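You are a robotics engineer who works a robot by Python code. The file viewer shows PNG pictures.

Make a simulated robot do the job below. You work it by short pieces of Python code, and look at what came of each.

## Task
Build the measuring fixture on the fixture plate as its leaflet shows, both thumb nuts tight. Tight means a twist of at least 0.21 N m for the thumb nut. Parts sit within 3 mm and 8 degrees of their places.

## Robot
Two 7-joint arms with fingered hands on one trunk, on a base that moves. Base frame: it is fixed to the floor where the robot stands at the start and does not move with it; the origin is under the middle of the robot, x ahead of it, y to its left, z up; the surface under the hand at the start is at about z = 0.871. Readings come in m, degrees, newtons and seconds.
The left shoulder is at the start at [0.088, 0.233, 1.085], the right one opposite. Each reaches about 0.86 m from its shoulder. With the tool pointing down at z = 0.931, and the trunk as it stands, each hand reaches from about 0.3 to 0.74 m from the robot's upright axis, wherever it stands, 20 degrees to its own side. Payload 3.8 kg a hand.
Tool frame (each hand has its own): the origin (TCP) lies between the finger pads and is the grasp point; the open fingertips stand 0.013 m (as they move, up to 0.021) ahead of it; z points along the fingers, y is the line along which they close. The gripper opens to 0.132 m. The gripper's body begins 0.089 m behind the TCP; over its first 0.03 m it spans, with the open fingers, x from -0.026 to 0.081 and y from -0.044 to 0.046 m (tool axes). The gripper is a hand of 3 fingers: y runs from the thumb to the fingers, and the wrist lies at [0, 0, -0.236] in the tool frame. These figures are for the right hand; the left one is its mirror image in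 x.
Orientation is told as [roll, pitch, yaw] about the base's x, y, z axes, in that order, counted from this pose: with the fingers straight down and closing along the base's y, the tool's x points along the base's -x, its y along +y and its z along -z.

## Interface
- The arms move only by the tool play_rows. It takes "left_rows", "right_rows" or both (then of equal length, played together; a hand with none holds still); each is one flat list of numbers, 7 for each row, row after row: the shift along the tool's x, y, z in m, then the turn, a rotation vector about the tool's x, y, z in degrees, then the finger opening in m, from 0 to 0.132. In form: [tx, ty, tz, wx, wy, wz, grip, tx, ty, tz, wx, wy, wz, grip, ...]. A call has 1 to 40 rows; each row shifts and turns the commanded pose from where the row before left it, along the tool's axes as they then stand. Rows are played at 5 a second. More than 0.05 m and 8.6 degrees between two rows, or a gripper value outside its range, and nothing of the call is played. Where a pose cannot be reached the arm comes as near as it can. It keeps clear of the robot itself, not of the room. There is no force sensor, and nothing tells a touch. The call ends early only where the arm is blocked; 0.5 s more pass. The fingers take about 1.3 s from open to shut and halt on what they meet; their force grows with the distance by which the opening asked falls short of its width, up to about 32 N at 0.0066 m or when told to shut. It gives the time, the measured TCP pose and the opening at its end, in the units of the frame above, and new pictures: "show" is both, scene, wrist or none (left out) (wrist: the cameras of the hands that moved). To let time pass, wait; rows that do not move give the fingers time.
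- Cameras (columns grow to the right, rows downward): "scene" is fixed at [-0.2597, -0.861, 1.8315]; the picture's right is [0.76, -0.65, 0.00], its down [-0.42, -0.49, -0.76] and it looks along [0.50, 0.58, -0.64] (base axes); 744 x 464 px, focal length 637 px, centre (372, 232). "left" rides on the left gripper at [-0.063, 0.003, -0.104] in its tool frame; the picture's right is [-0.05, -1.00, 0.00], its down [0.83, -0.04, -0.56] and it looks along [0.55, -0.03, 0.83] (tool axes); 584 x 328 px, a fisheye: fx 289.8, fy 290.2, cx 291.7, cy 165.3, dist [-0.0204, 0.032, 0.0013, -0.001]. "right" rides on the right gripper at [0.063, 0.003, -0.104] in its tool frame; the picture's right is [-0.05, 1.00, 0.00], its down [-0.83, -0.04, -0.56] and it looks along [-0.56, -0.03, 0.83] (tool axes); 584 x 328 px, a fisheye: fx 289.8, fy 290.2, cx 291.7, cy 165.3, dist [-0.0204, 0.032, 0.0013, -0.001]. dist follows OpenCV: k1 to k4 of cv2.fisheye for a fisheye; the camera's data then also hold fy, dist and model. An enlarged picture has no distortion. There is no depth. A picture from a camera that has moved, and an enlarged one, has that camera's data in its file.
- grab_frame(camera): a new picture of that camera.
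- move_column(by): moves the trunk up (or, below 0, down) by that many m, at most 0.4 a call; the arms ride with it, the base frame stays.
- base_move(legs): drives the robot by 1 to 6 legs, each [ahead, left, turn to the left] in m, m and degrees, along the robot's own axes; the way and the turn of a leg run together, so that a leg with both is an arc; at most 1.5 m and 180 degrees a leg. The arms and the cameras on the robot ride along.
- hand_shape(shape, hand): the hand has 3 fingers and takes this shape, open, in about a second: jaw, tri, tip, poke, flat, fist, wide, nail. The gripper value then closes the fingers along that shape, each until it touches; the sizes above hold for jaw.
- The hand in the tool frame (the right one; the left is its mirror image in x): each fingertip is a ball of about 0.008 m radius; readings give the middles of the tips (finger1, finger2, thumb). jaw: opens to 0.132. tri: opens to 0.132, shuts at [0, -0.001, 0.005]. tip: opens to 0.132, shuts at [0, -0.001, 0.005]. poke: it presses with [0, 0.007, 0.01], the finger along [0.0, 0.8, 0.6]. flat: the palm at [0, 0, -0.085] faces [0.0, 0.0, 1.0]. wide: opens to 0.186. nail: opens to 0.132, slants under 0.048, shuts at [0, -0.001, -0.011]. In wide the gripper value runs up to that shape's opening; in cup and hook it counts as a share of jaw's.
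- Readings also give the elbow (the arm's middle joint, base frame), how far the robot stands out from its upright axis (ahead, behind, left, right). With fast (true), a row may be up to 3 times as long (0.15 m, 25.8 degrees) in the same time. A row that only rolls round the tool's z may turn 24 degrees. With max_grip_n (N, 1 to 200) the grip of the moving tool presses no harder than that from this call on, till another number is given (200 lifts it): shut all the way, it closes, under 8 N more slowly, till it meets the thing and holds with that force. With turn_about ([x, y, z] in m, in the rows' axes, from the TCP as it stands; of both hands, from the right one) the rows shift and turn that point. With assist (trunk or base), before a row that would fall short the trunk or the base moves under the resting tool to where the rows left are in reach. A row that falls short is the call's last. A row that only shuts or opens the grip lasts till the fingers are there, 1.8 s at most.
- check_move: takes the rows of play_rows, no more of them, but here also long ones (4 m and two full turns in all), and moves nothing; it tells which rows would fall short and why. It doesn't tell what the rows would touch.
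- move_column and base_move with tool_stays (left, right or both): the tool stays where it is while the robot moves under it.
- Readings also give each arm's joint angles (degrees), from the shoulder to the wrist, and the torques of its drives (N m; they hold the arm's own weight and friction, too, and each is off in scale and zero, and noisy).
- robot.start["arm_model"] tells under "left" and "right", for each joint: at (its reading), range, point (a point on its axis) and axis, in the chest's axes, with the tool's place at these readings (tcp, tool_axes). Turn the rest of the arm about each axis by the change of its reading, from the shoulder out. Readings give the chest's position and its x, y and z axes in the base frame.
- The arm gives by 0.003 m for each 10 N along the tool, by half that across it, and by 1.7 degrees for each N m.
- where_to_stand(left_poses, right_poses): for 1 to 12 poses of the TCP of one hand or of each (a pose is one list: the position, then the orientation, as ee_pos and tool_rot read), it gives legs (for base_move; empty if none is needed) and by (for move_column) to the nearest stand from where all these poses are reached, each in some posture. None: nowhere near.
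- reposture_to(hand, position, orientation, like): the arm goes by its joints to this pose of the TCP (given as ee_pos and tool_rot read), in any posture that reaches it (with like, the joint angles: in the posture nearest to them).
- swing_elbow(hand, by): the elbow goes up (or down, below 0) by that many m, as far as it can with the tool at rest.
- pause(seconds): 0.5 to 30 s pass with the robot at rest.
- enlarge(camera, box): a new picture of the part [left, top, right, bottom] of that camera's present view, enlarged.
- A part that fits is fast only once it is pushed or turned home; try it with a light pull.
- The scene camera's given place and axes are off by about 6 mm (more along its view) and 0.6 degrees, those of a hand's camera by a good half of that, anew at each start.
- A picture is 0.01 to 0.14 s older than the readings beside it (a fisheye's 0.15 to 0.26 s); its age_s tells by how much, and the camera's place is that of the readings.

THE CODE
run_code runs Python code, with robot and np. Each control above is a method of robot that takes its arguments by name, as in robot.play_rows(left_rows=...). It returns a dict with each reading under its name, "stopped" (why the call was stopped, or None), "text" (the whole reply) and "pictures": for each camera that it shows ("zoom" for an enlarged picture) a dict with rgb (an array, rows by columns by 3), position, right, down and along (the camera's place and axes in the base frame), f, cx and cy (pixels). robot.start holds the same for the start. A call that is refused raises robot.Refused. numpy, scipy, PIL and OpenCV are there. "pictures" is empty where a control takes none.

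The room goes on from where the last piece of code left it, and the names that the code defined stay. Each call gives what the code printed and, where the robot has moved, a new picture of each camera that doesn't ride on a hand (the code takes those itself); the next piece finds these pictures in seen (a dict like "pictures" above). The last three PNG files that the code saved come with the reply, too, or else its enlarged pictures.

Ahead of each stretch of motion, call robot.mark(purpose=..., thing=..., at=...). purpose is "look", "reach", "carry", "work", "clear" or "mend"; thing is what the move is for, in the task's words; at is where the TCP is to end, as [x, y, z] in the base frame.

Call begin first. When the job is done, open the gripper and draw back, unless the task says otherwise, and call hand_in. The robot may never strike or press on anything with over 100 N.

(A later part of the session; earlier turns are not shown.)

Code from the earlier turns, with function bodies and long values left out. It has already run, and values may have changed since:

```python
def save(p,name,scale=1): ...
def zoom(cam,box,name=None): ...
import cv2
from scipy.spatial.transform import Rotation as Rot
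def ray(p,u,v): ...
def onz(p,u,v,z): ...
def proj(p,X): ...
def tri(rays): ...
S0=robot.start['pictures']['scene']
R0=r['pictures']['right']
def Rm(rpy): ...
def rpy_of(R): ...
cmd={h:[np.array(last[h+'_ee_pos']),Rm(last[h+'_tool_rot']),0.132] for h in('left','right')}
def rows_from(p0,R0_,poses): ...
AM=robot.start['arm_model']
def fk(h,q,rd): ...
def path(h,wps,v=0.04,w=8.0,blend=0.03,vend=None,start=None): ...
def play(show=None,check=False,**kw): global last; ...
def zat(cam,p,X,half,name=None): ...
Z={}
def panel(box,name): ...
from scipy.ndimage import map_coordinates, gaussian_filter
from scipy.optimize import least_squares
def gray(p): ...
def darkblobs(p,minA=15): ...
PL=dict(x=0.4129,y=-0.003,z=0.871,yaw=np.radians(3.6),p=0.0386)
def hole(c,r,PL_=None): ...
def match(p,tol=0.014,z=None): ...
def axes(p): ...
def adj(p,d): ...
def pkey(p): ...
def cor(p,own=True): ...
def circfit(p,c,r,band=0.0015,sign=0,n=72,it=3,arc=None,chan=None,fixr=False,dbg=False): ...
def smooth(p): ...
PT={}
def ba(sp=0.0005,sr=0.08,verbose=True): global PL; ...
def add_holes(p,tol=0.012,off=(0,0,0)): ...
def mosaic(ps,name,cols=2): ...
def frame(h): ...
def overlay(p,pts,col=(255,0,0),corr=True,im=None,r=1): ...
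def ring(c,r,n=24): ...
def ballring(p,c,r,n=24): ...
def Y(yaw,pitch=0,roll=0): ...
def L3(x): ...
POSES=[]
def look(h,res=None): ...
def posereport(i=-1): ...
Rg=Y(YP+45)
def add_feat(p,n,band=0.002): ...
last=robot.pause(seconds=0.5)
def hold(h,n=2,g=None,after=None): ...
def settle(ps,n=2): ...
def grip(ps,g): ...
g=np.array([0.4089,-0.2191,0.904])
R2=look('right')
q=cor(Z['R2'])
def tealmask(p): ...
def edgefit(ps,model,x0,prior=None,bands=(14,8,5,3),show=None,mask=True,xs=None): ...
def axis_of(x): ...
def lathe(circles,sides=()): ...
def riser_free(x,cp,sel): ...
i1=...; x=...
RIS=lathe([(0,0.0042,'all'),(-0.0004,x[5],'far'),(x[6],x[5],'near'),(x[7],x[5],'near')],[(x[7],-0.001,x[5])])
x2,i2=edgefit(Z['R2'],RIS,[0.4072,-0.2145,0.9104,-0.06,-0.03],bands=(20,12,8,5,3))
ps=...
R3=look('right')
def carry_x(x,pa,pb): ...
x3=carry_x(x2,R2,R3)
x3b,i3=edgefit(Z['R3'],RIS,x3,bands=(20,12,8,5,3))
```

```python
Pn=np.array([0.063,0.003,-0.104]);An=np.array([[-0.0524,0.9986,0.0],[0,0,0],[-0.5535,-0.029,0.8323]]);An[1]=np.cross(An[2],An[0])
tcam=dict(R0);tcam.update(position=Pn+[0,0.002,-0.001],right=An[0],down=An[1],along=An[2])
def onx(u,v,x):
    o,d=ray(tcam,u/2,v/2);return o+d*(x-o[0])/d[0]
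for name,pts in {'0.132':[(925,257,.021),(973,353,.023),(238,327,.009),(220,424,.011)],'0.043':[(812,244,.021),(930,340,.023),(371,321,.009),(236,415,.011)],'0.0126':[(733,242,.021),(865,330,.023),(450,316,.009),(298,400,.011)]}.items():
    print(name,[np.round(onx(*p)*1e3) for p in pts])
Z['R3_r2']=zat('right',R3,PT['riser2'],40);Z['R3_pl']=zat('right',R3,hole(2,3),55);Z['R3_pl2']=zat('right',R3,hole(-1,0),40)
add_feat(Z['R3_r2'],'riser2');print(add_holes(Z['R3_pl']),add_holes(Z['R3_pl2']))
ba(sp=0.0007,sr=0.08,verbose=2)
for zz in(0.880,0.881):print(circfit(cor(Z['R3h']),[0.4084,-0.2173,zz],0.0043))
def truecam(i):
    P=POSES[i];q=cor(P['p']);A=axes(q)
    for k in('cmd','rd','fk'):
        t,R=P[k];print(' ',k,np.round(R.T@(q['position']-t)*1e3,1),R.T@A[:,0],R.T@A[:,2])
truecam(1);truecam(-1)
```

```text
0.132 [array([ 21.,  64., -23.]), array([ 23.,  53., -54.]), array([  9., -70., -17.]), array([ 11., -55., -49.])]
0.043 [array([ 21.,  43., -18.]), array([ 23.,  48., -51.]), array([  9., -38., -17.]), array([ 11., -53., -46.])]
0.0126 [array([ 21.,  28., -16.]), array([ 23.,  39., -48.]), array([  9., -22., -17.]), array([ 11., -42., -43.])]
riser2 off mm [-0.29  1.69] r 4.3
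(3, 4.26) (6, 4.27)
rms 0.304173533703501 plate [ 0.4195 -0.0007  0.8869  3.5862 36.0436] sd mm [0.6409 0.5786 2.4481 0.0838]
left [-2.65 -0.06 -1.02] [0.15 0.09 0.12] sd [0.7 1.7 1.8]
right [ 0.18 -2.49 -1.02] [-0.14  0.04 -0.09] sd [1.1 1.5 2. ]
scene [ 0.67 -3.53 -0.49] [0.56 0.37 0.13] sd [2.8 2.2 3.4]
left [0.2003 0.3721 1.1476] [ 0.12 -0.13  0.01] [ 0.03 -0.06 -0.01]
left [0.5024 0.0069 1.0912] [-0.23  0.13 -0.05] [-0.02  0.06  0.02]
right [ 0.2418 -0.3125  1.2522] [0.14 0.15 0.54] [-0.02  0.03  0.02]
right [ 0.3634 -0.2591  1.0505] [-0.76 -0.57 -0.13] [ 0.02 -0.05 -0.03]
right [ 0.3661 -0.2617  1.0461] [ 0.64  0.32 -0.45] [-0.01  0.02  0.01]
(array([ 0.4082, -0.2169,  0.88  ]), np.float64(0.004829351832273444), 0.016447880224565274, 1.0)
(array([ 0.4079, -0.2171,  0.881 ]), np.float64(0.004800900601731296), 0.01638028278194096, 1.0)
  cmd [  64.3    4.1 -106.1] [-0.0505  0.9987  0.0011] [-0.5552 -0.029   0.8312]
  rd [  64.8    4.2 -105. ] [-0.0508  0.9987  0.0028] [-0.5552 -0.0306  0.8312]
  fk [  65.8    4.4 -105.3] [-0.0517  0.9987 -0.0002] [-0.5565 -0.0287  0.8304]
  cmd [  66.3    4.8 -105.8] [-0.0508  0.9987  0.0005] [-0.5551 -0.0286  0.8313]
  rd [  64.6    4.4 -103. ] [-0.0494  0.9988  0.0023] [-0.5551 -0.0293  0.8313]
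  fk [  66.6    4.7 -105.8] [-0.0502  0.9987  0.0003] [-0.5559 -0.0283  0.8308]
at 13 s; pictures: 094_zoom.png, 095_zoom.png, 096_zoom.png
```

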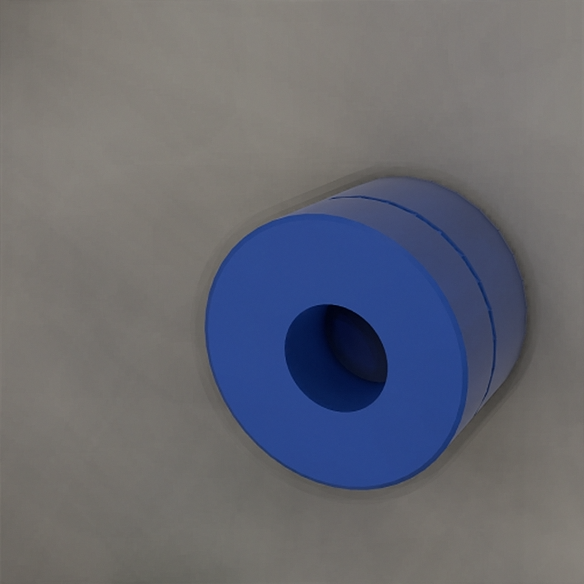

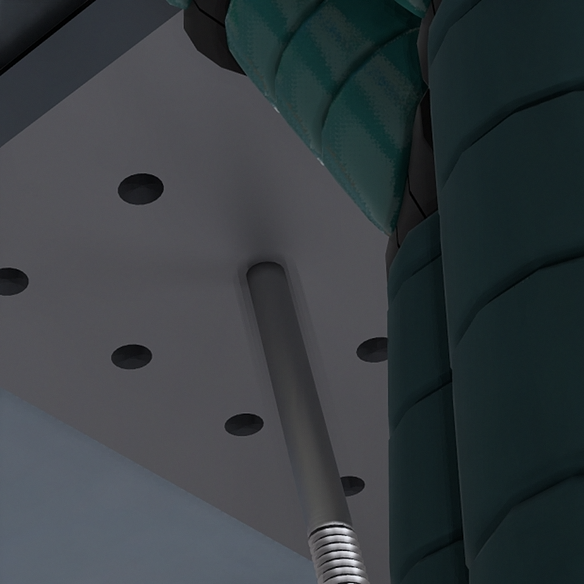

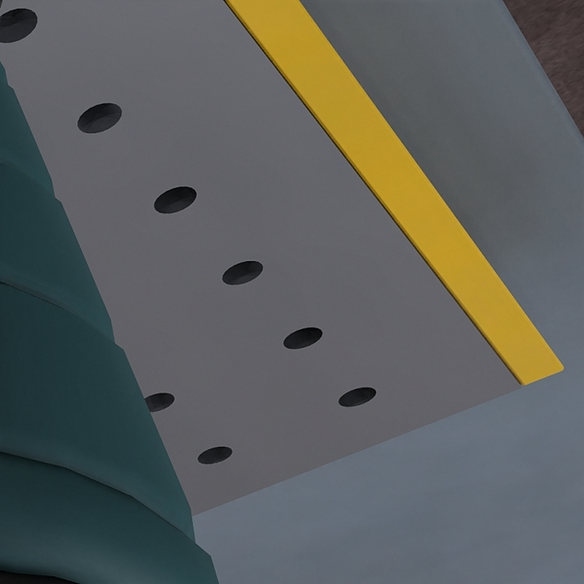

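```python
def capsules(h,op):
    o=[0.0,0.0126,0.043,0.132];I=lambda a:np.interp(op,o,a)/1e3
    C=[]
    for x in(0.012,-0.012):
        a=[x,I([8,14,29,74]),0.005];b=[x,I([22,28,43,66]),-I([15,16,18,22])];c=[x,I([36,39,48,55]),-I([47,48,51,54])];d=[x,0.035,-0.095]
        C+=[(a,b,.008,.011),(b,c,.011,.0125),(c,d,.0125,.014)]
    a=[0,-I([9,14,30,75]),0.004];b=[0,-I([16,22,38,70]),-0.017];c=[0,-I([38,42,53,57]),-I([42,43,46,49])];d=[0,-0.035,-0.09]
    C+=[(a,b,.008,.011),(b,c,.011,.013),(c,d,.013,.015)]
    s=1 if h=='right' else -1
    C+=[([-0.005*s,y,-0.11],[0.062*s,y,-0.11],.022,.022) for y in(-.025,0,.025)]+[([0,0,-0.12],[0,0,-0.27],.05,.06)]
    P=[];Rr=[]
    for a,b,r0,r1 in C:
        t=np.linspace(0,1,9)[:,None];P.append(np.array(a)+(np.array(b)-np.array(a))*t);Rr.append(r0+(r1-r0)*t[:,0])
    return np.vstack(P),np.concatenate(Rr)
def cylpts(c,r,z0,z1):
    zs=np.linspace(z0,z1,max(2,int((z1-z0)/0.003)+1));return np.vstack([ring([c[0],c[1],z],r,max(10,int(r*2000))) for z in zs]+[ring([c[0],c[1],z1],r*.5,12)])
def boxpts(c,yaw,a,b,z0,z1):
    A=np.linspace(-a/2,a/2,int(a/.004)+2);B=np.linspace(-b/2,b/2,int(b/.004)+2);zs=np.linspace(z0,z1,int((z1-z0)/.004)+2)
    G=np.array(np.meshgrid(A,B,zs)).reshape(3,-1).T;G=G[(np.abs(G[:,0])>a/2-1e-6)|(np.abs(G[:,1])>b/2-1e-6)|(G[:,2]>z1-1e-6)]
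    return G@Rot.from_euler('z',yaw,degrees=True).as_matrix().T+[c[0],c[1],0]
from scipy.spatial import cKDTree
ZT=0.881;YP=np.degrees(PL['yaw'])
def traypt(a,b):
    ca,sa=np.cos(np.radians(YP)),np.sin(np.radians(YP));return np.array([PT['riser1'][0]+ca*a-sa*b,PT['riser1'][1]+sa*a+ca*b,ZT])
OB={}
for s,n in((-2,'stud_l'),(2,'stud_r')): OB[n]=cylpts(hole(s,3),0.004,PL['z'],0.963)
for n in('riser2','riser3','riser4'): OB[n]=cylpts(PT[n],0.011,ZT,ZT+.030)
for n in('pad1','pad2'): OB[n]=cylpts(PT[n],0.009,ZT,ZT+.008)
for n in('pin1','pin2'): OB[n]=np.vstack([cylpts(PT[n],0.009,ZT,ZT+.008),cylpts(PT[n],0.004,ZT,ZT+.027)])
for n in('nut1','nut2'): OB[n]=cylpts(PT[n],0.014,ZT,ZT+.016)
for n,b in(('post1',-0.224),('post2',-0.28)): OB[n]=cylpts(traypt(0,b),0.010,ZT,ZT+.05)
print(onz(cor(Z['R0_d']),170,302,0.911),onz(cor(Z['R0_d']),188,463,0.911),onz(cor(Z['R0_d']),398,283,0.911),onz(cor(Z['R0_d']),396,445,0.911),onz(cor(Z['R0_e']),492,331,0.921),onz(cor(Z['R0_e']),514,492,0.921),PT['ball'])
for n,b,hh in(('v1',0,.032),('v2',-0.056,.032),('stop',-0.112,.042)): OB[n]=boxpts(traypt(0.075,b),YP,0.052,0.02,ZT,ZT+hh)
OB['ball']=cylpts(PT['ball'],0.01,ZT,0.941)
lf=np.array([[0.445,0.155,0.871],[0.61,0.165,1.11],[0.415,0.56,0.871]]);uu,vv=np.meshgrid(np.linspace(0,1,50),np.linspace(0,1,60))
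OB['leaflet']=lf[0]+uu.reshape(-1,1)*(lf[1]-lf[0])+vv.reshape(-1,1)*(lf[2]-lf[0])
def clear(h,poses,skip=(),extra=None):
    names=[n for n in OB if n not in skip];A=np.vstack([OB[n] for n in names]);own=np.concatenate([[i]*len(OB[n]) for i,n in enumerate(names)]);T=cKDTree(A);best=(1,None,None)
    for k,(p,R,g) in enumerate(poses):
        P,r=capsules(h,g)
        if extra is not None: P=np.vstack([P,extra[0]]);r=np.concatenate([r,extra[1]])
        d,i=T.query(P@R.T+p);j=(d-r).argmin()
        if d[j]-r[j]<best[0]: best=(d[j]-r[j],names[own[i[j]]],k)
    return round(float(best[0])*1e3,1),best[1],best[2]
for cr in((-1,4),(-1,2),(1,4),(1,2)):
    print(cr,[(y,clear('right',[(hole(*cr)+[0,0,.024],Y(YP+y),.04)])[0]) for y in range(15,181,15)])
for y in(49,79,94,109,124,139):
    tg=hole(-1,4)+[0,0,.024];ps=path('right',[([0.43,-0.12,1.02],Y((49+y)/2),None),(tg+[0,0,.09],Y(y),None),(tg,None,None)]);print(y,play(right=ps,check=True)[:200])
```

```text
[ 0.4601 -0.2724  0.911 ] [ 0.5127 -0.2664  0.911 ] [ 0.4573 -0.2149  0.911 ] [ 0.5093 -0.2103  0.911 ] [ 0.4667 -0.326   0.921 ] [ 0.5186 -0.323   0.921 ] [ 0.4931 -0.3805  0.9313]
(-1, 4) [(15, -2.6), (30, -11.6), (45, -3.8), (60, -11.3), (75, -2.6), (90, 9.6), (105, 19.9), (120, 27.9), (135, 32.6), (150, 32.6), (165, 30.5), (180, 20.8)]
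(-1, 2) [(15, 19.9), (30, 28.0), (45, 32.6), (60, 32.6), (75, 30.7), (90, 20.7), (105, 8.8), (120, -3.7), (135, -12.0), (150, -4.0), (165, 8.9), (180, 20.8)]
(1, 4) [(15, 30.5), (30, 32.6), (45, 32.6), (60, 28.0), (75, 20.0), (90, 9.6), (105, -2.5), (120, -11.1), (135, -3.7), (150, -11.3), (165, -2.5), (180, 9.7)]
(1, 2) [(15, 8.8), (30, -4.0), (45, -12.0), (60, -3.9), (75, 8.7), (90, 20.7), (105, 30.6), (120, 32.6), (135, 32.6), (150, 27.9), (165, 19.8), (180, 9.7)]
49 right hand would fall short: row 3, 4, 5, 6, 7, 8, 9 (row 3: joint 2 at its end (1 is at the shoulder); short by 0.006 m and 0.0 degrees; another posture of the arm reaches the last pose; with assist 
79 right hand would fall short: row 3, 4, 5, 6, 7, 8, 9 (row 3: joint 2 at its end (1 is at the shoulder); short by 0.006 m and 1.0 degrees; another posture of the arm reaches the last pose; with assist 
94 right hand would fall short: row 3, 4, 5, 6, 7, 8, 9 (row 3: joint 2 at its end (1 is at the shoulder); short by 0.006 m and 1.0 degrees; another posture of the arm reaches the last pose; with assist 
109 right hand would fall short: row 4, 5, 6, 7, 8, 9, 10 (row 4: joint 2 at its end (1 is at the shoulder); short by 0.016 m and 4.0 degrees; another posture of the arm reaches the last pose; with assist
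124 right hand would fall short: row 5, 6, 7, 8, 9, 10, 11 (row 5: joint 2 at its end (1 is at the shoulder); short by 0.021 m and 7.0 degrees; another posture of the arm reaches the last pose; with assis
139 right hand would fall short: row 6, 7, 8, 9, 10, 11, 12, 13, 14 (row 6: joint 2 at its end (1 is at the shoulder); short by 0.02 m and 7.0 degrees; another posture of the arm reaches the last pose; wi
at 13 s; pictures: scene
```

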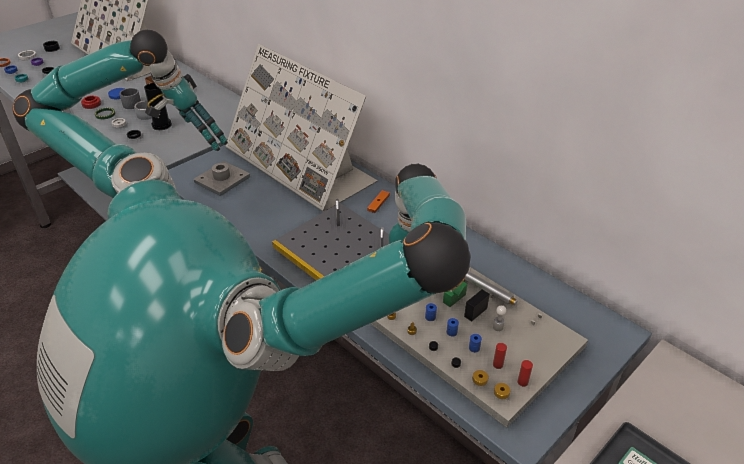

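```python
RNG=np.array(AM['right']['range'],float)
def ik(h,p,R,q0,rd=None,elbz=None,w0=1e-3):
    rd=rd or last
    def f(q):
        t,Q,pts=fk(h,q,rd);r=[(t-p)*1e3,np.degrees(Rot.from_matrix(R.T@Q).as_rotvec())*2,(q-q0)*w0]
        if elbz is not None: r.append([(pts[3][2]-elbz)*20])
        return np.concatenate(r)
    s=least_squares(f,np.clip(q0,RNG[:,0]+.1,RNG[:,1]-.1),bounds=(RNG[:,0],RNG[:,1]),max_nfev=60)
    return s.x,np.linalg.norm(s.fun[:6]),fk(h,s.x,rd)[2][3]
rng=np.random.default_rng(0)
for name,p,y in(('here',cmd['right'][0],49),('(-1,4)',hole(-1,4)+[0,0,.03],124),('(1,4)',hole(1,4)+[0,0,.03],49),('post2',traypt(0,-0.28)+[0,0,.04],49)):
    sol=[]
    for k in range(24):
        q,e,el=ik('right',p,Y(y),rng.uniform(RNG[:,0],RNG[:,1]))
        if e<1: sol.append((el[2],q,el))
    print(name)
    for z_,q,el in sorted(sol,key=lambda s:s[0])[::max(1,len(sol)//8)]: print('  ',np.round(q),np.round(el,2))
```

```text
here
   [118.  84. -72. 126. -72.  91. 110.] [ 0.28 -0.48  1.17]
   [ 166.  -23.  132.  125. -111.  -80.  161.] [0.24 0.03 1.22]
   [ 166.  -23.  132.  125. -111.  -80.  161.] [0.24 0.03 1.22]
   [166. -23. 132. 125.  69.  80. -19.] [0.24 0.03 1.22]
   [166. -23. 132. 125.  69.  80. -19.] [0.24 0.03 1.22]
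   [166. -23. 132. 125.  69.  80. -19.] [0.24 0.03 1.22]
   [-23. 137.  62. 117. -61.  76.  99.] [ 0.23 -0.45  1.24]
   [-17. 139.  54. 118. 122. -73. -83.] [ 0.23 -0.44  1.26]
   [ -7. 143.  42. 118. 127. -67. -87.] [ 0.22 -0.42  1.28]
   [ 167.   78. -133.  125.  -61.   67.  100.] [ 0.24 -0.44  1.28]
   [ -6. 143.  41. 118. -52.  66.  93.] [ 0.22 -0.42  1.28]
   [ -3. 145.  37. 118. -50.  64.  91.] [ 0.21 -0.41  1.29]
   [ 170.   76. -138.  125.  -60.   65.   98.] [ 0.24 -0.43  1.29]
   [ -1. 147.  34. 118. -48.  62.  89.] [ 0.21 -0.4   1.3 ]
(-1,4)
   [ 105.   24.  -47.   87. -103.  115.   45.] [ 0.41 -0.22  1.03]
   [ 105.   24.  -47.   87. -103.  115.   45.] [ 0.41 -0.22  1.03]
   [114.  31. -62.  87. -90. 103.  47.] [ 0.41 -0.24  1.09]
   [128.  36. -83.  87. -75.  86.  45.] [ 0.4  -0.25  1.16]
   [129.  36. -83.  87. -75.  86.  44.] [ 0.4  -0.25  1.17]
   [ 131.   36.  -87.   87.  108.  -84. -136.] [ 0.4  -0.24  1.18]
   [ 141.   35. -102.   87.  -61.   73.   39.] [ 0.38 -0.23  1.23]
   [ 144.   35. -106.   87.  122.  -71. -142.] [ 0.38 -0.22  1.24]
   [ 160.   26. -131.   87.  -31.   56.   21.] [ 0.33 -0.17  1.3 ]
(1,4)
   [ 101.   36.  -46.   96.   82. -115.  -62.] [ 0.4  -0.29  1.03]
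   [ 101.   36.  -46.   96.   82. -115.  -62.] [ 0.4  -0.29  1.03]
   [ 101.   36.  -46.   96.   82. -115.  -62.] [ 0.4  -0.29  1.03]
   [117.  45. -70.  96. -83.  96. 118.] [ 0.4  -0.31  1.12]
   [119.  46. -73.  96. -81.  94. 118.] [ 0.4  -0.31  1.13]
   [121.  47. -76.  96. -79.  91. 118.] [ 0.4  -0.31  1.14]
   [133.  48. -93.  97. 110. -80. -65.] [ 0.38 -0.31  1.2 ]
   [ 139.   47. -101.   96.  -65.   74.  112.] [ 0.37 -0.3   1.22]
   [ 160.   37. -132.   96.  -39.   55.   96.] [ 0.33 -0.23  1.3 ]
post2
   [ 35.  84.  17.  99. -94. 115.  59.] [ 0.16 -0.55  1.03]
   [  35.   84.   17.   99.   86. -115. -121.] [ 0.16 -0.55  1.03]
   [115.  15.  88. 103.  90. 107. -52.] [ 0.41 -0.21  1.07]
   [ 12. 104.  20.  98. -77.  93.  57.] [ 0.13 -0.55  1.13]
   [ -12.  108.   41.   97.  106.  -89. -124.] [ 0.13 -0.54  1.15]
   [ 124.  113.  -97.  103.  104.  -87. -124.] [ 0.13 -0.54  1.17]
   [ 94. 113. -68. 102. -73.  86.  55.] [ 0.13 -0.54  1.17]
   [ 135.   18.  108.  103. -106.  -84.  131.] [ 0.4  -0.2   1.18]
   [ 24. 129. -15.  99. -54.  69.  46.] [ 0.14 -0.5   1.25]
at 13 s; pictures: none, as the robot has not moved
```

```python
qa=np.array(last['right_joint angles'])
for pa in([0.40,-0.23,1.03],[0.38,-0.26,1.05]):
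  q1,e,_=ik('right',np.array(pa),Y(49),qa);print('start',np.round(q1),e)
  for pb,y in(([0.47,0.02,1.05],120),([0.44,-0.10,1.05],90),([0.42,-0.18,1.05],70)):
    for ez in(1.22,1.28):
      q2,e,el=ik('right',np.array(pb),Y(y),np.array([125,50,-80,100,-75,90,70.]),elbz=ez)
      T=[fk('right',q1+(q2-q1)*s,last) for s in np.linspace(0,1,21)];P=np.array([t[0] for t in T])
      tl=max(np.degrees(np.arccos(-t[1][2,2])) for t in T)
      print(pb,np.round(q2),round(e,1),'min',P.min(0).round(2),'max',P.max(0).round(2),'tilt',round(tl))
print(onz(cor(S0),560,287,0.871),onz(cor(S0),470,228,0.871))
```

```text
start [ -5. 136.  54. 112. -50.  86.  93.] 8.389542465660804e-06
code29:9: RuntimeWarning: invalid value encountered in arccos
  tl=max(np.degrees(np.arccos(-t[1][2,2])) for t in T)
Traceback (most recent call last):
  File "code29", line 10, in <module>
    print(pb,np.round(q2),round(e,1),'min',P.min(0).round(2),'max',P.max(0).round(2),'tilt',round(tl))
                                                                                            ~~~~~^^^^
ValueError: cannot convert float NaN to integer
at 13 s; pictures: none, as the robot has not moved
```

```python
for pa in([0.40,-0.23,1.03],[0.38,-0.26,1.05]):
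  q1,e,_=ik('right',np.array(pa),Y(49),qa);print('start',np.round(q1),e)
  for pb,y in(([0.47,0.02,1.05],120),([0.44,-0.10,1.05],90),([0.42,-0.18,1.05],70)):
    for ez in(1.22,1.28):
      q2,e,el=ik('right',np.array(pb),Y(y),np.array([125,50,-80,100,-75,90,70.]),elbz=ez)
      T=[fk('right',q1+(q2-q1)*s,last) for s in np.linspace(0,1,21)];P=np.array([t[0] for t in T])
      tl=max(np.degrees(np.arccos(min(1,-t[1][2,2]))) for t in T)
      print(pb,np.round(q2),round(e,1),'min',P.min(0).round(2),'max',P.max(0).round(2),'tilt',round(tl))
print(onz(cor(S0),560,287,0.871),onz(cor(S0),470,228,0.871))
print(robot.where_to_stand(right_poses=[L3(list(hole(-1,4)+[0,0,.03])+[0,0,124]),L3(list(traypt(0,-0.28)+[0,0,.04])+[0,0,49])])['text'])
```

```text
start [ -5. 136.  54. 112. -50.  86.  93.] 8.389542465660804e-06
[0.47, 0.02, 1.05] [137.  40. -73.  84. -67. 101.  48.] 0.0 min [ 0.4  -0.35  1.02] max [0.51 0.02 1.07] tilt 37
[0.47, 0.02, 1.05] [151.  41. -95.  85. -53.  88.  41.] 0.0 min [ 0.4  -0.33  1.02] max [0.5  0.02 1.06] tilt 42
[0.44, -0.1, 1.05] [135.  62. -73. 105. -63. 100.  76.] 0.0 min [ 0.4  -0.33  1.02] max [ 0.45 -0.1   1.06] tilt 26
[0.44, -0.1, 1.05] [152.  63. -97. 105. -55.  88.  69.] 0.0 min [ 0.4  -0.32  1.03] max [ 0.45 -0.1   1.06] tilt 31
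[0.42, -0.18, 1.05] [136.  77. -75. 113. -60. 100.  90.] 0.0 min [ 0.4  -0.33  1.03] max [ 0.42 -0.18  1.06] tilt 19
[0.42, -0.18, 1.05] [ 160.   77. -107.  113.  -54.   88.   82.] 0.0 min [ 0.4  -0.33  1.02] max [ 0.43 -0.18  1.06] tilt 25
start [  0. 129.  53. 113. -50.  92.  92.] 6.943353151708527e-05
[0.47, 0.02, 1.05] [137.  40. -73.  84. -67. 101.  48.] 0.0 min [ 0.38 -0.34  1.02] max [0.5  0.02 1.07] tilt 36
[0.47, 0.02, 1.05] [151.  41. -95.  85. -53.  88.  41.] 0.0 min [ 0.38 -0.33  1.03] max [0.49 0.02 1.06] tilt 42
[0.44, -0.1, 1.05] [135.  62. -73. 105. -63. 100.  76.] 0.0 min [ 0.38 -0.33  1.03] max [ 0.45 -0.1   1.06] tilt 25
[0.44, -0.1, 1.05] [152.  63. -97. 105. -55.  88.  69.] 0.0 min [ 0.38 -0.32  1.03] max [ 0.44 -0.1   1.06] tilt 30
[0.42, -0.18, 1.05] [136.  77. -75. 113. -60. 100.  90.] 0.0 min [ 0.38 -0.33  1.03] max [ 0.42 -0.18  1.06] tilt 19
[0.42, -0.18, 1.05] [ 160.   77. -107.  113.  -54.   88.   82.] 0.0 min [ 0.38 -0.32  1.03] max [ 0.42 -0.18  1.06] tilt 23
[ 0.6918 -0.3864  0.871 ] [ 0.6947 -0.1241  0.871 ]
legs: [[0.075, 0.0, 0.0]]
by: 0.0
at 13 s; pictures: scene
```

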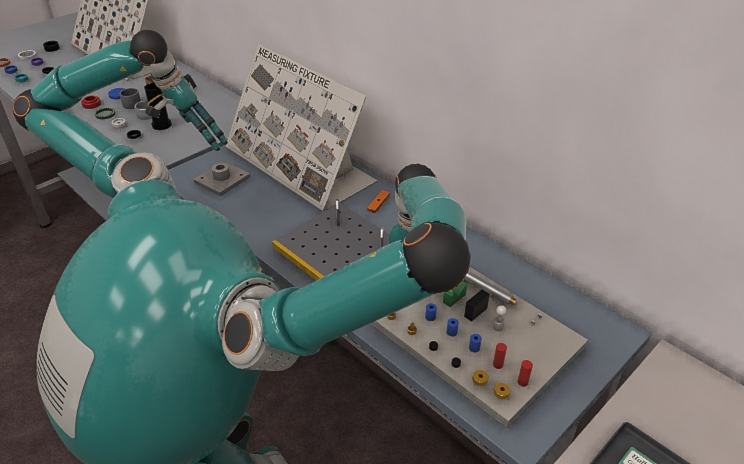

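```python
def ortho(A):
    U,_,Vt=np.linalg.svd(A);return U@Vt
def mk(r,a): r=np.array(r);a=np.array(a);return ortho(np.stack([r,np.cross(a,r),a],1))
MNT={'right':(np.array([.0653,.0045,-.1059]),mk([-0.0506,0.9987,0.0008],[-0.5552,-0.0288,0.8312]))}
def toolpose(p):
    q=cor(p);m,A=MNT[p['cam']];R=axes(q)@A.T;return q['position']-R@m,R
def rot_to(a,b):
    a=np.array(a)/np.linalg.norm(a);b=np.array(b,float);v=np.cross(a,b);s=np.linalg.norm(v)
    return Rot.from_rotvec(v/max(s,1e-12)*np.arctan2(s,a@b)).as_matrix()
def inhand(x,p):
    t,R=toolpose(p);return R.T@(x[:3]-t),R.T@axis_of(x)[:,2]
def pose_for(ih,top,yaw):
    R=Y(yaw)@rot_to(ih[1],[0,0,-1]);return np.array(top)-R@ih[0],R
def predict(ih,p):
    t,R=toolpose(p);a=R@ih[1];rv=Rot.from_matrix(rot_to([0,0,1],a)).as_rotvec();return np.concatenate([t+R@ih[0],rv[:2]])
ih=inhand(x3b,R3);print(ih)
HR=0.0295
tg=hole(-1,4)
ph,Rh=pose_for(ih,tg+[0,0,HR+0.020],YP+118)
robot.mark(purpose='carry',thing='blue riser 1',at=L3(ph-[0,0,.02]))
play(right=path('right',[([0.408,-0.215,1.03],None,None)]))
pb=ph+[-0.01,-0.01,0];pb[2]=1.04
last=robot.reposture_to(hand='right',position=L3(pb),orientation=L3(rpy_of(Rh)),like=[135,40,-73,85,-68,99,48])
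print(last['stopped'],last['time_s'],last['right_ee_pos'],last['right_tool_rot'],last['right_joint angles'],last['right_opening'],last['chest position'],last['left_ee_pos'])
cmd['right']=[pb,Rh,0.0]
ps=path('right',[(ph+[0,0,.04],Rh,None),(ph,Rh,None,0.02)])
print(clear('right',ps),play(right=ps,check=True))
```

```text
(array([-0.0022,  0.0057, -0.0069]), array([ 0.0046,  0.0837, -0.9965]))
right t 13.8 pos [0.4062, -0.2139, 1.0312] err mm [-1.8  1.1  1.2] rot [0.1, -0.1, 48.7] open 0.0125 q [-5.8, 139.2, 54.4, 110.0, -49.0, 84.1, 93.4]
Traceback (most recent call last):
  File "code31", line 24, in <module>
    last=robot.reposture_to(hand='right',position=L3(pb),orientation=L3(rpy_of(Rh)),like=[135,40,-73,85,-68,99,48])
Refused: it found no way there; nothing moved
at 14 s; pictures: scene
```

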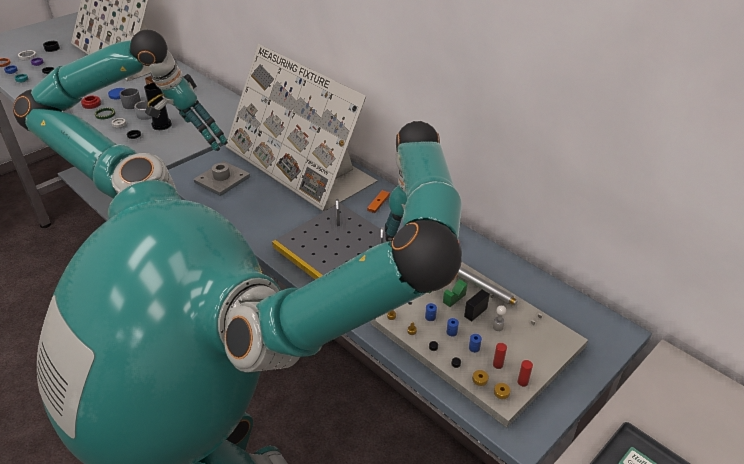

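```python
done=False
for pb,y in(([0.44,-0.12,1.05],85),([0.43,-0.16,1.05],75),([0.415,-0.20,1.05],60)):
    for ez in(1.20,1.15):
        q2,e,el=ik('right',np.array(pb),Y(y),np.array([125,60,-75,105,-70,95,80.]),elbz=ez)
        try:
            last=robot.reposture_to(hand='right',position=pb,orientation=[0,0,y],like=L3(q2));done=True
            cmd['right']=[np.array(pb),Y(y),0.0];break
        except robot.Refused as ex: print(pb,np.round(q2),ex)
    if done: break
print(done,last['stopped'],last['time_s'],last['right_ee_pos'],last['right_tool_rot'],last['right_joint angles'],last['right_opening'],last['chest position'],last['left_ee_pos'])
if done:
    ps=path('right',[(ph+[0,0,.10],Rh,None),(ph,Rh,None,0.025)])
    print(clear('right',ps),play(right=ps,check=True))
```

```text
[0.44, -0.12, 1.05] [129.  64. -65. 106. -65. 104.  81.] it found no way there; nothing moved
[0.44, -0.12, 1.05] [118.  58. -49. 106. -71. 115.  86.] it found no way there; nothing moved
[0.43, -0.16, 1.05] [129.  71. -66. 110. -64. 104.  88.] it found no way there; nothing moved
[0.43, -0.16, 1.05] [115.  65. -47. 110. -69. 115.  93.] it found no way there; nothing moved
[0.415, -0.2, 1.05] [128.  79. -66. 115. -62. 104.  99.] it found no way there; nothing moved
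[0.415, -0.2, 1.05] [113.  73. -44. 114. -66. 115. 105.] it found no way there; nothing moved
False None 13.8 [0.4062, -0.2139, 1.0312] [0.1, -0.1, 48.7] [-5.8, 139.2, 54.4, 110.0, -49.0, 84.1, 93.4] 0.0125 [0.0409, 0.0007, 1.0742] [0.2955, 0.3745, 1.0718]
at 14 s; pictures: scene
```

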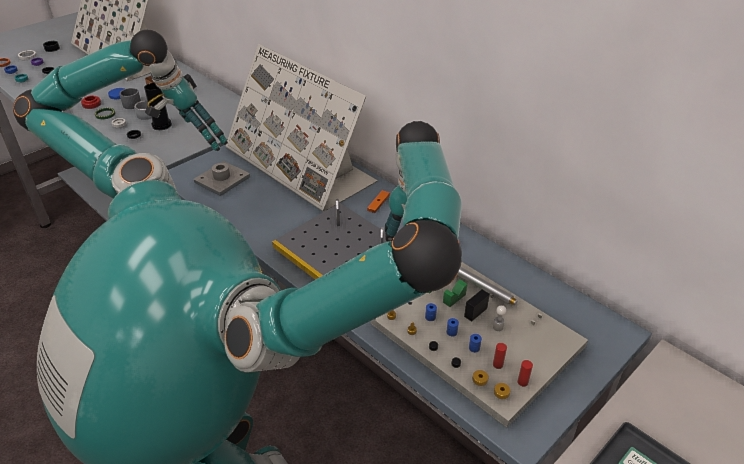

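```python
qa=np.array(last['right_joint angles']);p0=np.array(last['right_ee_pos'])
C=[]
for pb in([0.406,-0.214,1.06],[0.38,-0.22,1.07],[0.38,-0.26,1.06],[0.34,-0.25,1.06],[0.36,-0.30,1.06],[0.32,-0.30,1.06],[0.34,-0.35,1.06],[0.36,-0.40,1.06]):
    for ez in(1.28,1.23,1.18):
        q2,e,el=ik('right',np.array(pb),Y(49),np.array([125,70,-75,110,-70,95,100.]),elbz=ez)
        if e>0.5 or q2[5]>110: continue
        T=[fk('right',qa+(q2-qa)*s,last) for s in np.linspace(0,1,21)];P=np.array([t[0] for t in T]);ln=p0+(np.array(pb)-p0)*np.linspace(0,1,21)[:,None]
        tl=max(np.degrees(np.arccos(min(1,-t[1][2,2]))) for t in T);E=np.array([t[2][3] for t in T])
        C.append((pb,q2));print(pb,np.round(q2),'dev',np.linalg.norm(P-ln,axis=1).max().round(3),'zmin',P[:,2].min().round(3),'tilt',round(tl),'elbow',E.min(0).round(2))
```

```text
[0.406, -0.214, 1.06] [ 166.   82. -113.  115.  -53.   90.   99.] dev 0.122 zmin 1.032 tilt 23 elbow [ 0.11 -0.54  1.17]
[0.406, -0.214, 1.06] [142.  84. -82. 116. -58. 100. 106.] dev 0.125 zmin 1.032 tilt 18 elbow [ 0.12 -0.54  1.16]
[0.38, -0.22, 1.07] [ 170.   85. -113.  119.  -52.   92.  101.] dev 0.117 zmin 1.032 tilt 22 elbow [ 0.11 -0.54  1.17]
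[0.38, -0.22, 1.07] [143.  87. -79. 119. -55. 102. 108.] dev 0.116 zmin 1.032 tilt 17 elbow [ 0.12 -0.54  1.17]
[0.38, -0.26, 1.06] [ 170.   92. -115.  120.  -55.   95.   97.] dev 0.117 zmin 1.032 tilt 17 elbow [ 0.1  -0.54  1.18]
[0.38, -0.26, 1.06] [152.  94. -93. 120. -56. 100. 100.] dev 0.114 zmin 1.032 tilt 14 elbow [ 0.11 -0.54  1.18]
[0.34, -0.25, 1.06] [ 170.   95. -109.  127.  -52.   96.  103.] dev 0.11 zmin 1.032 tilt 16 elbow [ 0.1  -0.54  1.18]
[0.34, -0.25, 1.06] [156.  96. -93. 128. -53.  99. 106.] dev 0.106 zmin 1.032 tilt 14 elbow [ 0.1  -0.54  1.18]
[0.34, -0.25, 1.06] [117.  91. -46. 127. -54. 110. 114.] dev 0.094 zmin 1.032 tilt 10 elbow [ 0.12 -0.54  1.16]
[0.36, -0.3, 1.06] [ 170.  101. -112.  122.  -57.  101.   94.] dev 0.116 zmin 1.032 tilt 13 elbow [ 0.09 -0.54  1.18]
[0.36, -0.3, 1.06] [ 170.  101. -112.  123.  -57.  101.   94.] dev 0.116 zmin 1.032 tilt 13 elbow [ 0.09 -0.54  1.18]
[0.36, -0.3, 1.06] [115.  99. -50. 122. -57. 110. 100.] dev 0.093 zmin 1.032 tilt 7 elbow [ 0.11 -0.54  1.17]
[0.32, -0.3, 1.06] [ 170.  106. -107.  129.  -54.  105.   99.] dev 0.11 zmin 1.032 tilt 10 elbow [ 0.08 -0.54  1.18]
[0.32, -0.3, 1.06] [ 170.  106. -107.  129.  -54.  105.   99.] dev 0.11 zmin 1.032 tilt 10 elbow [ 0.08 -0.54  1.18]
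[0.32, -0.3, 1.06] [109. 104. -40. 128. -52. 109. 103.] dev 0.077 zmin 1.032 tilt 5 elbow [ 0.11 -0.54  1.18]
[0.34, -0.35, 1.06] [ 170.  111. -109.  123.  -60.  109.   89.] dev 0.119 zmin 1.032 tilt 9 elbow [ 0.07 -0.54  1.17]
[0.34, -0.35, 1.06] [ 164.  111. -103.  123.  -59.  109.   89.] dev 0.116 zmin 1.032 tilt 8 elbow [ 0.07 -0.54  1.17]
[0.34, -0.35, 1.06] [122. 111. -60. 123. -57. 109.  89.] dev 0.088 zmin 1.032 tilt 7 elbow [ 0.09 -0.54  1.18]
[0.36, -0.4, 1.06] [ 54. 136. -15. 111. -47.  89.  61.] dev 0.021 zmin 1.032 tilt 5 elbow [ 0.07 -0.48  1.28]
[0.36, -0.4, 1.06] [ 64. 123. -15. 112. -54. 100.  70.] dev 0.039 zmin 1.032 tilt 5 elbow [ 0.09 -0.52  1.23]
at 14 s; pictures: none, as the robot has not moved
```

```python
done=False
for i in(1,3,5,8,7,11,14,17):
    pb,q2=C[i]
    try:
        last=robot.reposture_to(hand='right',position=pb,orientation=[0,0,49],like=L3(q2));done=True
        cmd['right']=[np.array(pb),Y(49),0.0];print('ok',pb,np.round(q2));break
    except robot.Refused as ex: print(pb,np.round(q2),ex)
print(done,last['stopped'],last['time_s'],last['right_ee_pos'],last['right_tool_rot'],last['right_joint angles'],last['right_opening'],last['chest position'],last['left_ee_pos'])
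if done:
    ps=path('right',[(ph+[0,0,.10],Rh,None),(ph,Rh,None,0.025)])
    print(clear('right',ps),play(right=ps,check=True))
```

```text
[0.406, -0.214, 1.06] [142.  84. -82. 116. -58. 100. 106.] it found no way there; nothing moved
[0.38, -0.22, 1.07] [143.  87. -79. 119. -55. 102. 108.] it found no way there; nothing moved
[0.38, -0.26, 1.06] [152.  94. -93. 120. -56. 100. 100.] it found no way there; nothing moved
[0.34, -0.25, 1.06] [117.  91. -46. 127. -54. 110. 114.] it found no way there; nothing moved
[0.34, -0.25, 1.06] [156.  96. -93. 128. -53.  99. 106.] it found no way there; nothing moved
[0.36, -0.3, 1.06] [115.  99. -50. 122. -57. 110. 100.] it found no way there; nothing moved
[0.32, -0.3, 1.06] [109. 104. -40. 128. -52. 109. 103.] it found no way there; nothing moved
[0.34, -0.35, 1.06] [122. 111. -60. 123. -57. 109.  89.] it found no way there; nothing moved
False None 13.8 [0.4062, -0.2139, 1.0312] [0.1, -0.1, 48.7] [-5.8, 139.2, 54.4, 110.0, -49.0, 84.1, 93.4] 0.0125 [0.0409, 0.0007, 1.0742] [0.2955, 0.3745, 1.0718]
at 14 s; pictures: scene
```

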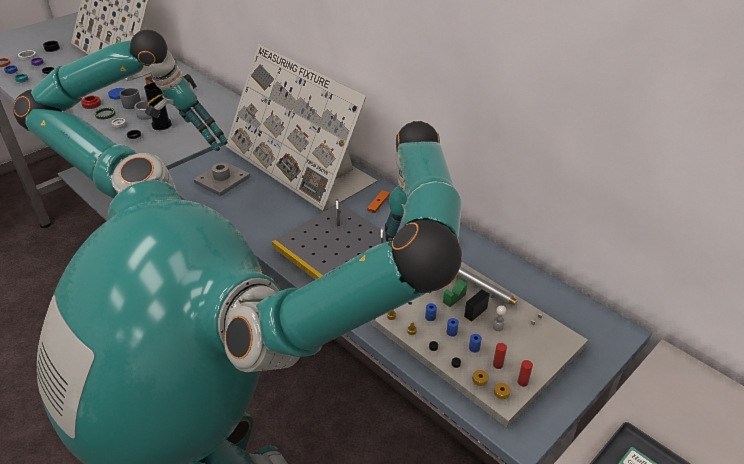

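```python
def longrows(h,wps):
    return rows_from(cmd[h][0],cmd[h][1],[(np.array(p,float),R,0.0) for p,R in wps])
end=[(ph+[0,0,.10],Rh)]
tests={'direct':[],'back':[([0.30,-0.25,1.05],Y(49))],'right':[([0.36,-0.40,1.06],Y(49))],'right2':[([0.30,-0.35,1.05],Y(49))],'right3':[([0.42,-0.50,1.05],Y(49))],
 'high':[([0.36,-0.25,1.16],Y(49))],'tiltL':[([0.40,-0.20,1.05],Y(49,0,0)),([0.40,-0.18,1.05],Rot.from_euler('x',25,degrees=True).as_matrix()@Y(49))],
 'tiltF':[([0.42,-0.22,1.05],Rot.from_euler('y',-25,degrees=True).as_matrix()@Y(49))],
 'tiltFL':[([0.42,-0.20,1.05],Rot.from_euler('xy',[25,-25],degrees=True).as_matrix()@Y(49))]}
for n,w in tests.items(): print(n,robot.check_move(right_rows=longrows('right',w+end))['text'].split('\n')[0],'\n')
```

```text
direct right hand would fall short: row 1 (row 1: joint 2 at its end (1 is at the shoulder); short by 0.206 m and 56.0 degrees; another posture of the arm reaches the last pose; with assist the robot looks for a place from which the rows are in reach) 

back right hand would fall short: row 2 (row 2: joint 2 at its end (1 is at the shoulder); short by 0.206 m and 42.0 degrees; another posture of the arm reaches the last pose; with assist the robot looks for a place from which the rows are in reach) 

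right right hand would fall short: row 2 (row 2: joint 2 at its end (1 is at the shoulder); short by 0.215 m and 34.0 degrees; another posture of the arm reaches the last pose; with assist the robot looks for a place from which the rows are in reach) 

right2 right hand would fall short: row 2 (row 2: joint 2 at its end (1 is at the shoulder); short by 0.211 m and 35.0 degrees; another posture of the arm reaches the last pose; with assist the robot looks for a place from which the rows are in reach) 

right3 right hand would fall short: row 2 (row 2: joint 2 at its end (1 is at the shoulder); short by 0.23 m and 30.0 degrees; another posture of the arm reaches the last pose; with assist the robot looks for a place from which the rows are in reach) 

high right hand would fall short: row 2 (row 2: joint 2 at its end (1 is at the shoulder); short by 0.237 m and 49.0 degrees; another posture of the arm reaches the last pose; with assist the robot looks for a place from which the rows are in reach) 

tiltL right hand would fall short: row 3 (row 3: joint 2 at its end (1 is at the shoulder); short by 0.158 m and 49.0 degrees; another posture of the arm reaches the last pose; with assist the robot looks for a place from which the rows are in reach) 

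tiltF right hand would fall short: row 2 (row 2: joint 2 at its end (1 is at the shoulder); short by 0.167 m and 47.0 degrees; another posture of the arm reaches the last pose; with assist the robot looks for a place from which the rows are in reach) 

tiltFL right hand would fall short: row 2 (row 2: joint 2 at its end (1 is at the shoulder); short by 0.134 m and 41.0 degrees; another posture of the arm reaches the last pose; with assist the robot looks for a place from which the rows are in reach)
at 14 s; pictures: scene
```

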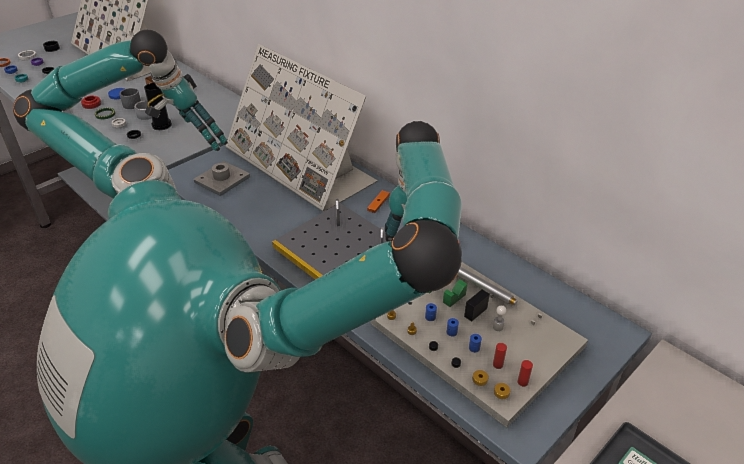

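```python
done=False
for pb,y in(([0.47,0.02,1.06],120),([0.45,-0.05,1.08],100),([0.44,-0.10,1.10],85),([0.42,-0.05,1.15],85)):
    try:
        last=robot.reposture_to(hand='right',position=pb,orientation=[0,0,y]);done=True
        cmd['right']=[np.array(pb),Y(y),0.0];print('ok',pb);break
    except robot.Refused as ex: print(pb,ex)
print(done,last['stopped'],last['time_s'],last['right_ee_pos'],last['right_tool_rot'],last['right_joint angles'],last['right_opening'],last['chest position'],last['left_ee_pos'])
if done:
    ps=path('right',[(ph+[0,0,.10],Rh,None),(ph,Rh,None,0.025)])
    print(clear('right',ps),play(right=ps,check=True))
```

```text
[0.47, 0.02, 1.06] it found no way there; nothing moved
[0.45, -0.05, 1.08] it found no way there; nothing moved
[0.44, -0.1, 1.1] it found no way there; nothing moved
[0.42, -0.05, 1.15] it found no way there; nothing moved
False None 13.8 [0.4062, -0.2139, 1.0312] [0.1, -0.1, 48.7] [-5.8, 139.2, 54.4, 110.0, -49.0, 84.1, 93.4] 0.0125 [0.0409, 0.0007, 1.0742] [0.2955, 0.3745, 1.0718]
at 14 s; pictures: scene
```

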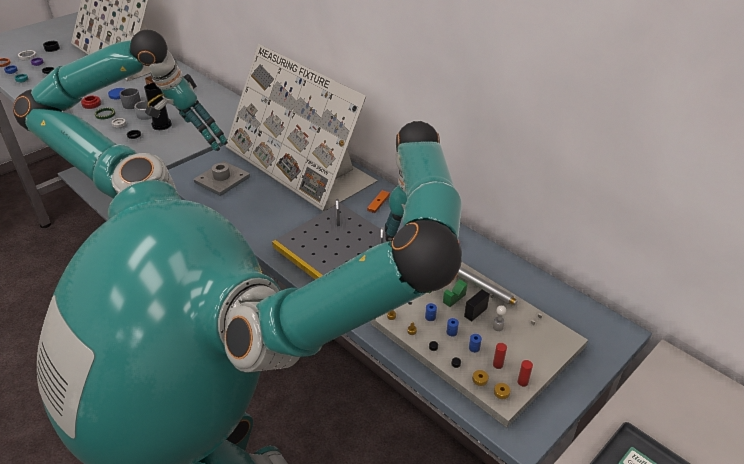

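```python
def jac(h,q,rd):
    t,R,pts=fk(h,q,rd);J=np.zeros((6,7));E=np.zeros(7)
    for i in range(7):
        d=q.copy();d[i]+=0.01;t2,R2_,p2=fk(h,d,rd);J[:3,i]=(t2-t)/0.01;J[3:,i]=Rot.from_matrix(R2_@R.T).as_rotvec()/0.01*0.2;E[i]=(p2[3][2]-pts[3][2])/0.01
    return t,R,pts,J,E
def track(h,q,p,R,n=15):
    t0,R0_,_=fk(h,q,last);rv=Rot.from_matrix(R0_.T@R).as_rotvec()
    for s in list(np.linspace(0,1,n+1)[1:])+[1,1]:
        t,Q,pts,J,E=jac(h,q,last);e=np.concatenate([t0+(p-t0)*s-t,Rot.from_matrix(R0_@Rot.from_rotvec(rv*s).as_matrix()@Q.T).as_rotvec()*0.2]);q=q+np.linalg.pinv(J)@e
    return q
def swing(h,q,steps=60):
    p,R,_=fk(h,q,last);out=[]
    for k in range(steps):
        t,Q,pts,J,E=jac(h,q,last);n=np.linalg.svd(J)[2][-1]
        if abs(n@E)<2e-5: break
        n*=-np.sign(n@E);e=np.concatenate([p-t,Rot.from_matrix(R@Q.T).as_rotvec()*0.2]);q2=q+n*3+np.linalg.pinv(J)@e
        if (q2<RNG[:,0]).any() or (q2>RNG[:,1]).any(): break
        q=q2
    return q,pts[3]
for pb in([0.406,-0.214,1.03],[0.36,-0.30,1.03],[0.32,-0.30,1.03],[0.28,-0.30,1.03],[0.36,-0.35,1.03],[0.32,-0.35,1.0],[0.38,-0.40,1.0],[0.33,-0.40,1.0],[0.38,-0.45,1.0],[0.30,-0.33,0.98]):
    q1=track('right',qa.copy(),np.array(pb),Y(49));q2,el=swing('right',q1);print(pb,np.round(q1),'->',np.round(q2),el.round(2))
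```

```text
[0.406, -0.214, 1.03] [ -6. 139.  54. 110. -49.  84.  93.] -> [-64. 139. 125. 110. -69. 109. 108.] [ 0.27 -0.46  1.16]
[0.36, -0.3, 1.03] [  2. 119.  52. 119. -56.  96.  91.] -> [-66. 119. 123. 119. -64. 105.  97.] [ 0.18 -0.52  1.18]
[0.32, -0.3, 1.03] [  6. 114.  55. 126. -54. 100.  97.] -> [-64. 114. 124. 126. -59. 104. 100.] [ 0.15 -0.53  1.18]
[0.28, -0.3, 1.03] [  9. 108.  58. 133. -50. 105. 103.] -> [ 63.  97.  12. 136. -49. 114. 112.] [ 0.17 -0.54  1.13]
[0.36, -0.35, 1.03] [  3. 112.  52. 116. -60. 103.  86.] -> [-65. 112. 119. 116. -65. 105.  86.] [ 0.14 -0.53  1.18]
[0.32, -0.35, 1.0] [  4. 103.  54. 127. -62. 106.  91.] -> [ 35.  96.  29. 129. -63. 114.  96.] [ 0.15 -0.55  1.1 ]
[0.38, -0.4, 1.0] [ -1. 107.  49. 112. -68. 103.  76.] -> [ 43.  96.  16. 114. -72. 115.  81.] [ 0.16 -0.55  1.1 ]
[0.33, -0.4, 1.0] [  3.  98.  54. 121. -68. 112.  82.] -> [ 12.  96.  47. 121. -68. 114.  83.] [ 0.11 -0.56  1.1 ]
[0.38, -0.45, 1.0] [ -0. 102.  50. 106. -72. 108.  68.] -> [ 22.  98.  33. 108. -75. 114.  70.] [ 0.13 -0.56  1.11]
[0.3, -0.33, 0.98] [  3. 102.  53. 134. -62. 103.  97.] -> [ 38.  92.  27. 136. -62. 114. 104.] [ 0.15 -0.55  1.08]
at 14 s; pictures: none, as the robot has not moved
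```

```python
import time
t0=time.time();found=[]
def tiltR(yaw,ax,ay): return Rot.from_euler('xy',[ax,ay],degrees=True).as_matrix()@Y(yaw)
cands=[]
for p1 in([0.30,-0.31,1.03],[0.28,-0.33,1.0],[0.33,-0.36,1.0]):
    for ax,ay in((0,0),(25,0),(0,-25),(20,-20),(35,-20),(20,-35)):
        cands.append([(p1,tiltR(49,ax,ay))])
        cands.append([(p1,tiltR(49,ax*.6,ay*.6)),([0.37,-0.22,1.0],tiltR(60,ax,ay))])
for w in cands:
    tx=robot.check_move(right_rows=longrows('right',w+end))['text'].split('\n')[0]
    print([(p,np.round(rpy_of(R))) for p,R in w],tx[:110])
print(time.time()-t0)
for q in([63,97,12,136,-49,114,112.],[43,96,16,114,-72,115,81.]): print(np.round(track('right',np.array(q),ph+[0,0,.1],Rh,40)))
```

```text
[([0.3, -0.31, 1.03], array([ 0.,  0., 49.]))] right hand would fall short: row 2 (row 2: joint 2 at its end (1 is at the shoulder); short by 0.208 m and 37.
[([0.3, -0.31, 1.03], array([ 0.,  0., 49.])), ([0.37, -0.22, 1.0], array([ 0.,  0., 60.]))] right hand would fall short: row 3 (row 3: joint 2 at its end (1 is at the shoulder); short by 0.205 m and 44.
[([0.3, -0.31, 1.03], array([ 17., -19.,  46.]))] right hand would fall short: row 2 (row 2: joint 2 at its end (1 is at the shoulder); short by 0.178 m and 33.
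[([0.3, -0.31, 1.03], array([ 10., -11.,  48.])), ([0.37, -0.22, 1.0], array([ 13., -21.,  58.]))] right hand would fall short: row 3 (row 3: joint 2 at its end (1 is at the shoulder); short by 0.163 m and 37.
[([0.3, -0.31, 1.03], array([-19., -16.,  52.]))] right hand would fall short: row 1, 2 (row 1: joint 4 at its end (1 is at the shoulder); short by 0.012 m and 
[([0.3, -0.31, 1.03], array([-11., -10.,  50.])), ([0.37, -0.22, 1.0], array([-22., -12.,  62.]))] right hand would fall short: row 3 (row 3: joint 2 at its end (1 is at the shoulder); short by 0.169 m and 40.
[([0.3, -0.31, 1.03], array([ -3., -28.,  53.]))] right hand would fall short: row 2 (row 2: joint 2 at its end (1 is at the shoulder); short by 0.16 m and 30.0
[([0.3, -0.31, 1.03], array([ -1., -17.,  50.])), ([0.37, -0.22, 1.0], array([ -9., -27.,  66.]))] right hand would fall short: row 3 (row 3: joint 2 at its end (1 is at the shoulder); short by 0.146 m and 33.
[([0.3, -0.31, 1.03], array([  7., -39.,  53.]))] right hand would fall short: row 2 (row 2: joint 2 at its end (1 is at the shoulder); short by 0.15 m and 29.0
[([0.3, -0.31, 1.03], array([  5., -24.,  50.])), ([0.37, -0.22, 1.0], array([ -2., -40.,  67.]))] every row is in reach
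[([0.3, -0.31, 1.03], array([-18., -36.,  61.]))] right hand would fall short: row 1, 2 (row 1: joint 4 at its end (1 is at the shoulder); short by 0.019 m and 
[([0.3, -0.31, 1.03], array([ -9., -22.,  53.])), ([0.37, -0.22, 1.0], array([-25., -32.,  74.]))] right hand would fall short: row 2, 3 (row 2: joint 4 at its end (1 is at the shoulder); short by 0.068 m and 
[([0.28, -0.33, 1.0], array([ 0.,  0., 49.]))] right hand would fall short: row 2 (row 2: joint 2 at its end (1 is at the shoulder); short by 0.208 m and 35.
[([0.28, -0.33, 1.0], array([ 0.,  0., 49.])), ([0.37, -0.22, 1.0], array([ 0.,  0., 60.]))] right hand would fall short: row 3 (row 3: joint 2 at its end (1 is at the shoulder); short by 0.204 m and 44.
[([0.28, -0.33, 1.0], array([ 17., -19.,  46.]))] right hand would fall short: row 2 (row 2: joint 2 at its end (1 is at the shoulder); short by 0.178 m and 31.
[([0.28, -0.33, 1.0], array([ 10., -11.,  48.])), ([0.37, -0.22, 1.0], array([ 13., -21.,  58.]))] right hand would fall short: row 3 (row 3: joint 2 at its end (1 is at the shoulder); short by 0.163 m and 37.
[([0.28, -0.33, 1.0], array([-19., -16.,  52.]))] right hand would fall short: row 1, 2 (row 1: joint 4 at its end (1 is at the shoulder); short by 0.043 m and 
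[([0.28, -0.33, 1.0], array([-11., -10.,  50.])), ([0.37, -0.22, 1.0], array([-22., -12.,  62.]))] right hand would fall short: row 1, 2, 3 (row 1: joint 4 at its end (1 is at the shoulder); short by 0.008 m a
[([0.28, -0.33, 1.0], array([ -3., -28.,  53.]))] right hand would fall short: row 2 (row 2: joint 2 at its end (1 is at the shoulder); short by 0.164 m and 29.
[([0.28, -0.33, 1.0], array([ -1., -17.,  50.])), ([0.37, -0.22, 1.0], array([ -9., -27.,  66.]))] right hand would fall short: row 3 (row 3: joint 2 at its end (1 is at the shoulder); short by 0.147 m and 34.
[([0.28, -0.33, 1.0], array([  7., -39.,  53.]))] right hand would fall short: row 2 (row 2: joint 2 at its end (1 is at the shoulder); short by 0.152 m and 28.
[([0.28, -0.33, 1.0], array([  5., -24.,  50.])), ([0.37, -0.22, 1.0], array([ -2., -40.,  67.]))] every row is in reach
[([0.28, -0.33, 1.0], array([-18., -36.,  61.]))] right hand would fall short: row 1, 2 (row 1: joint 4 at its end (1 is at the shoulder); short by 0.047 m and 
[([0.28, -0.33, 1.0], array([ -9., -22.,  53.])), ([0.37, -0.22, 1.0], array([-25., -32.,  74.]))] right hand would fall short: row 2, 3 (row 2: joint 4 at its end (1 is at the shoulder); short by 0.14 m and 2
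[([0.33, -0.36, 1.0], array([ 0.,  0., 49.]))] right hand would fall short: row 2 (row 2: joint 2 at its end (1 is at the shoulder); short by 0.21 m and 35.0
[([0.33, -0.36, 1.0], array([ 0.,  0., 49.])), ([0.37, -0.22, 1.0], array([ 0.,  0., 60.]))] right hand would fall short: row 3 (row 3: joint 2 at its end (1 is at the shoulder); short by 0.203 m and 44.
[([0.33, -0.36, 1.0], array([ 17., -19.,  46.]))] right hand would fall short: row 2 (row 2: joint 2 at its end (1 is at the shoulder); short by 0.181 m and 32.
[([0.33, -0.36, 1.0], array([ 10., -11.,  48.])), ([0.37, -0.22, 1.0], array([ 13., -21.,  58.]))] right hand would fall short: row 3 (row 3: joint 2 at its end (1 is at the shoulder); short by 0.163 m and 37.
[([0.33, -0.36, 1.0], array([-19., -16.,  52.]))] right hand would fall short: row 2 (row 2: joint 2 at its end (1 is at the shoulder); short by 0.175 m and 31.
[([0.33, -0.36, 1.0], array([-11., -10.,  50.])), ([0.37, -0.22, 1.0], array([-22., -12.,  62.]))] right hand would fall short: row 3 (row 3: joint 2 at its end (1 is at the shoulder); short by 0.168 m and 40.
[([0.33, -0.36, 1.0], array([ -3., -28.,  53.]))] right hand would fall short: row 2 (row 2: joint 2 at its end (1 is at the shoulder); short by 0.164 m and 28.
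[([0.33, -0.36, 1.0], array([ -1., -17.,  50.])), ([0.37, -0.22, 1.0], array([ -9., -27.,  66.]))] right hand would fall short: row 3 (row 3: joint 2 at its end (1 is at the shoulder); short by 0.147 m and 34.
[([0.33, -0.36, 1.0], array([  7., -39.,  53.]))] right hand would fall short: row 2 (row 2: joint 2 at its end (1 is at the shoulder); short by 0.154 m and 28.
[([0.33, -0.36, 1.0], array([  5., -24.,  50.])), ([0.37, -0.22, 1.0], array([ -2., -40.,  67.]))] right hand would fall short: row 3 (row 3: joint 2 at its end (1 is at the shoulder); short by 0.135 m and 32.
[([0.33, -0.36, 1.0], array([-18., -36.,  61.]))] right hand would fall short: row 2 (row 2: joint 2 at its end (1 is at the shoulder); short by 0.151 m and 28.
[([0.33, -0.36, 1.0], array([ -9., -22.,  53.])), ([0.37, -0.22, 1.0], array([-25., -32.,  74.]))] right hand would fall short: row 2, 3 (row 2: joint 4 at its end (1 is at the shoulder); short by 0.05 m and 7
8.645748376846313
[122.  24. -49.  70. -90. 121.  43.]
[122.  24. -47.  70. -91. 122.  43.]
at 14 s; pictures: scene
```

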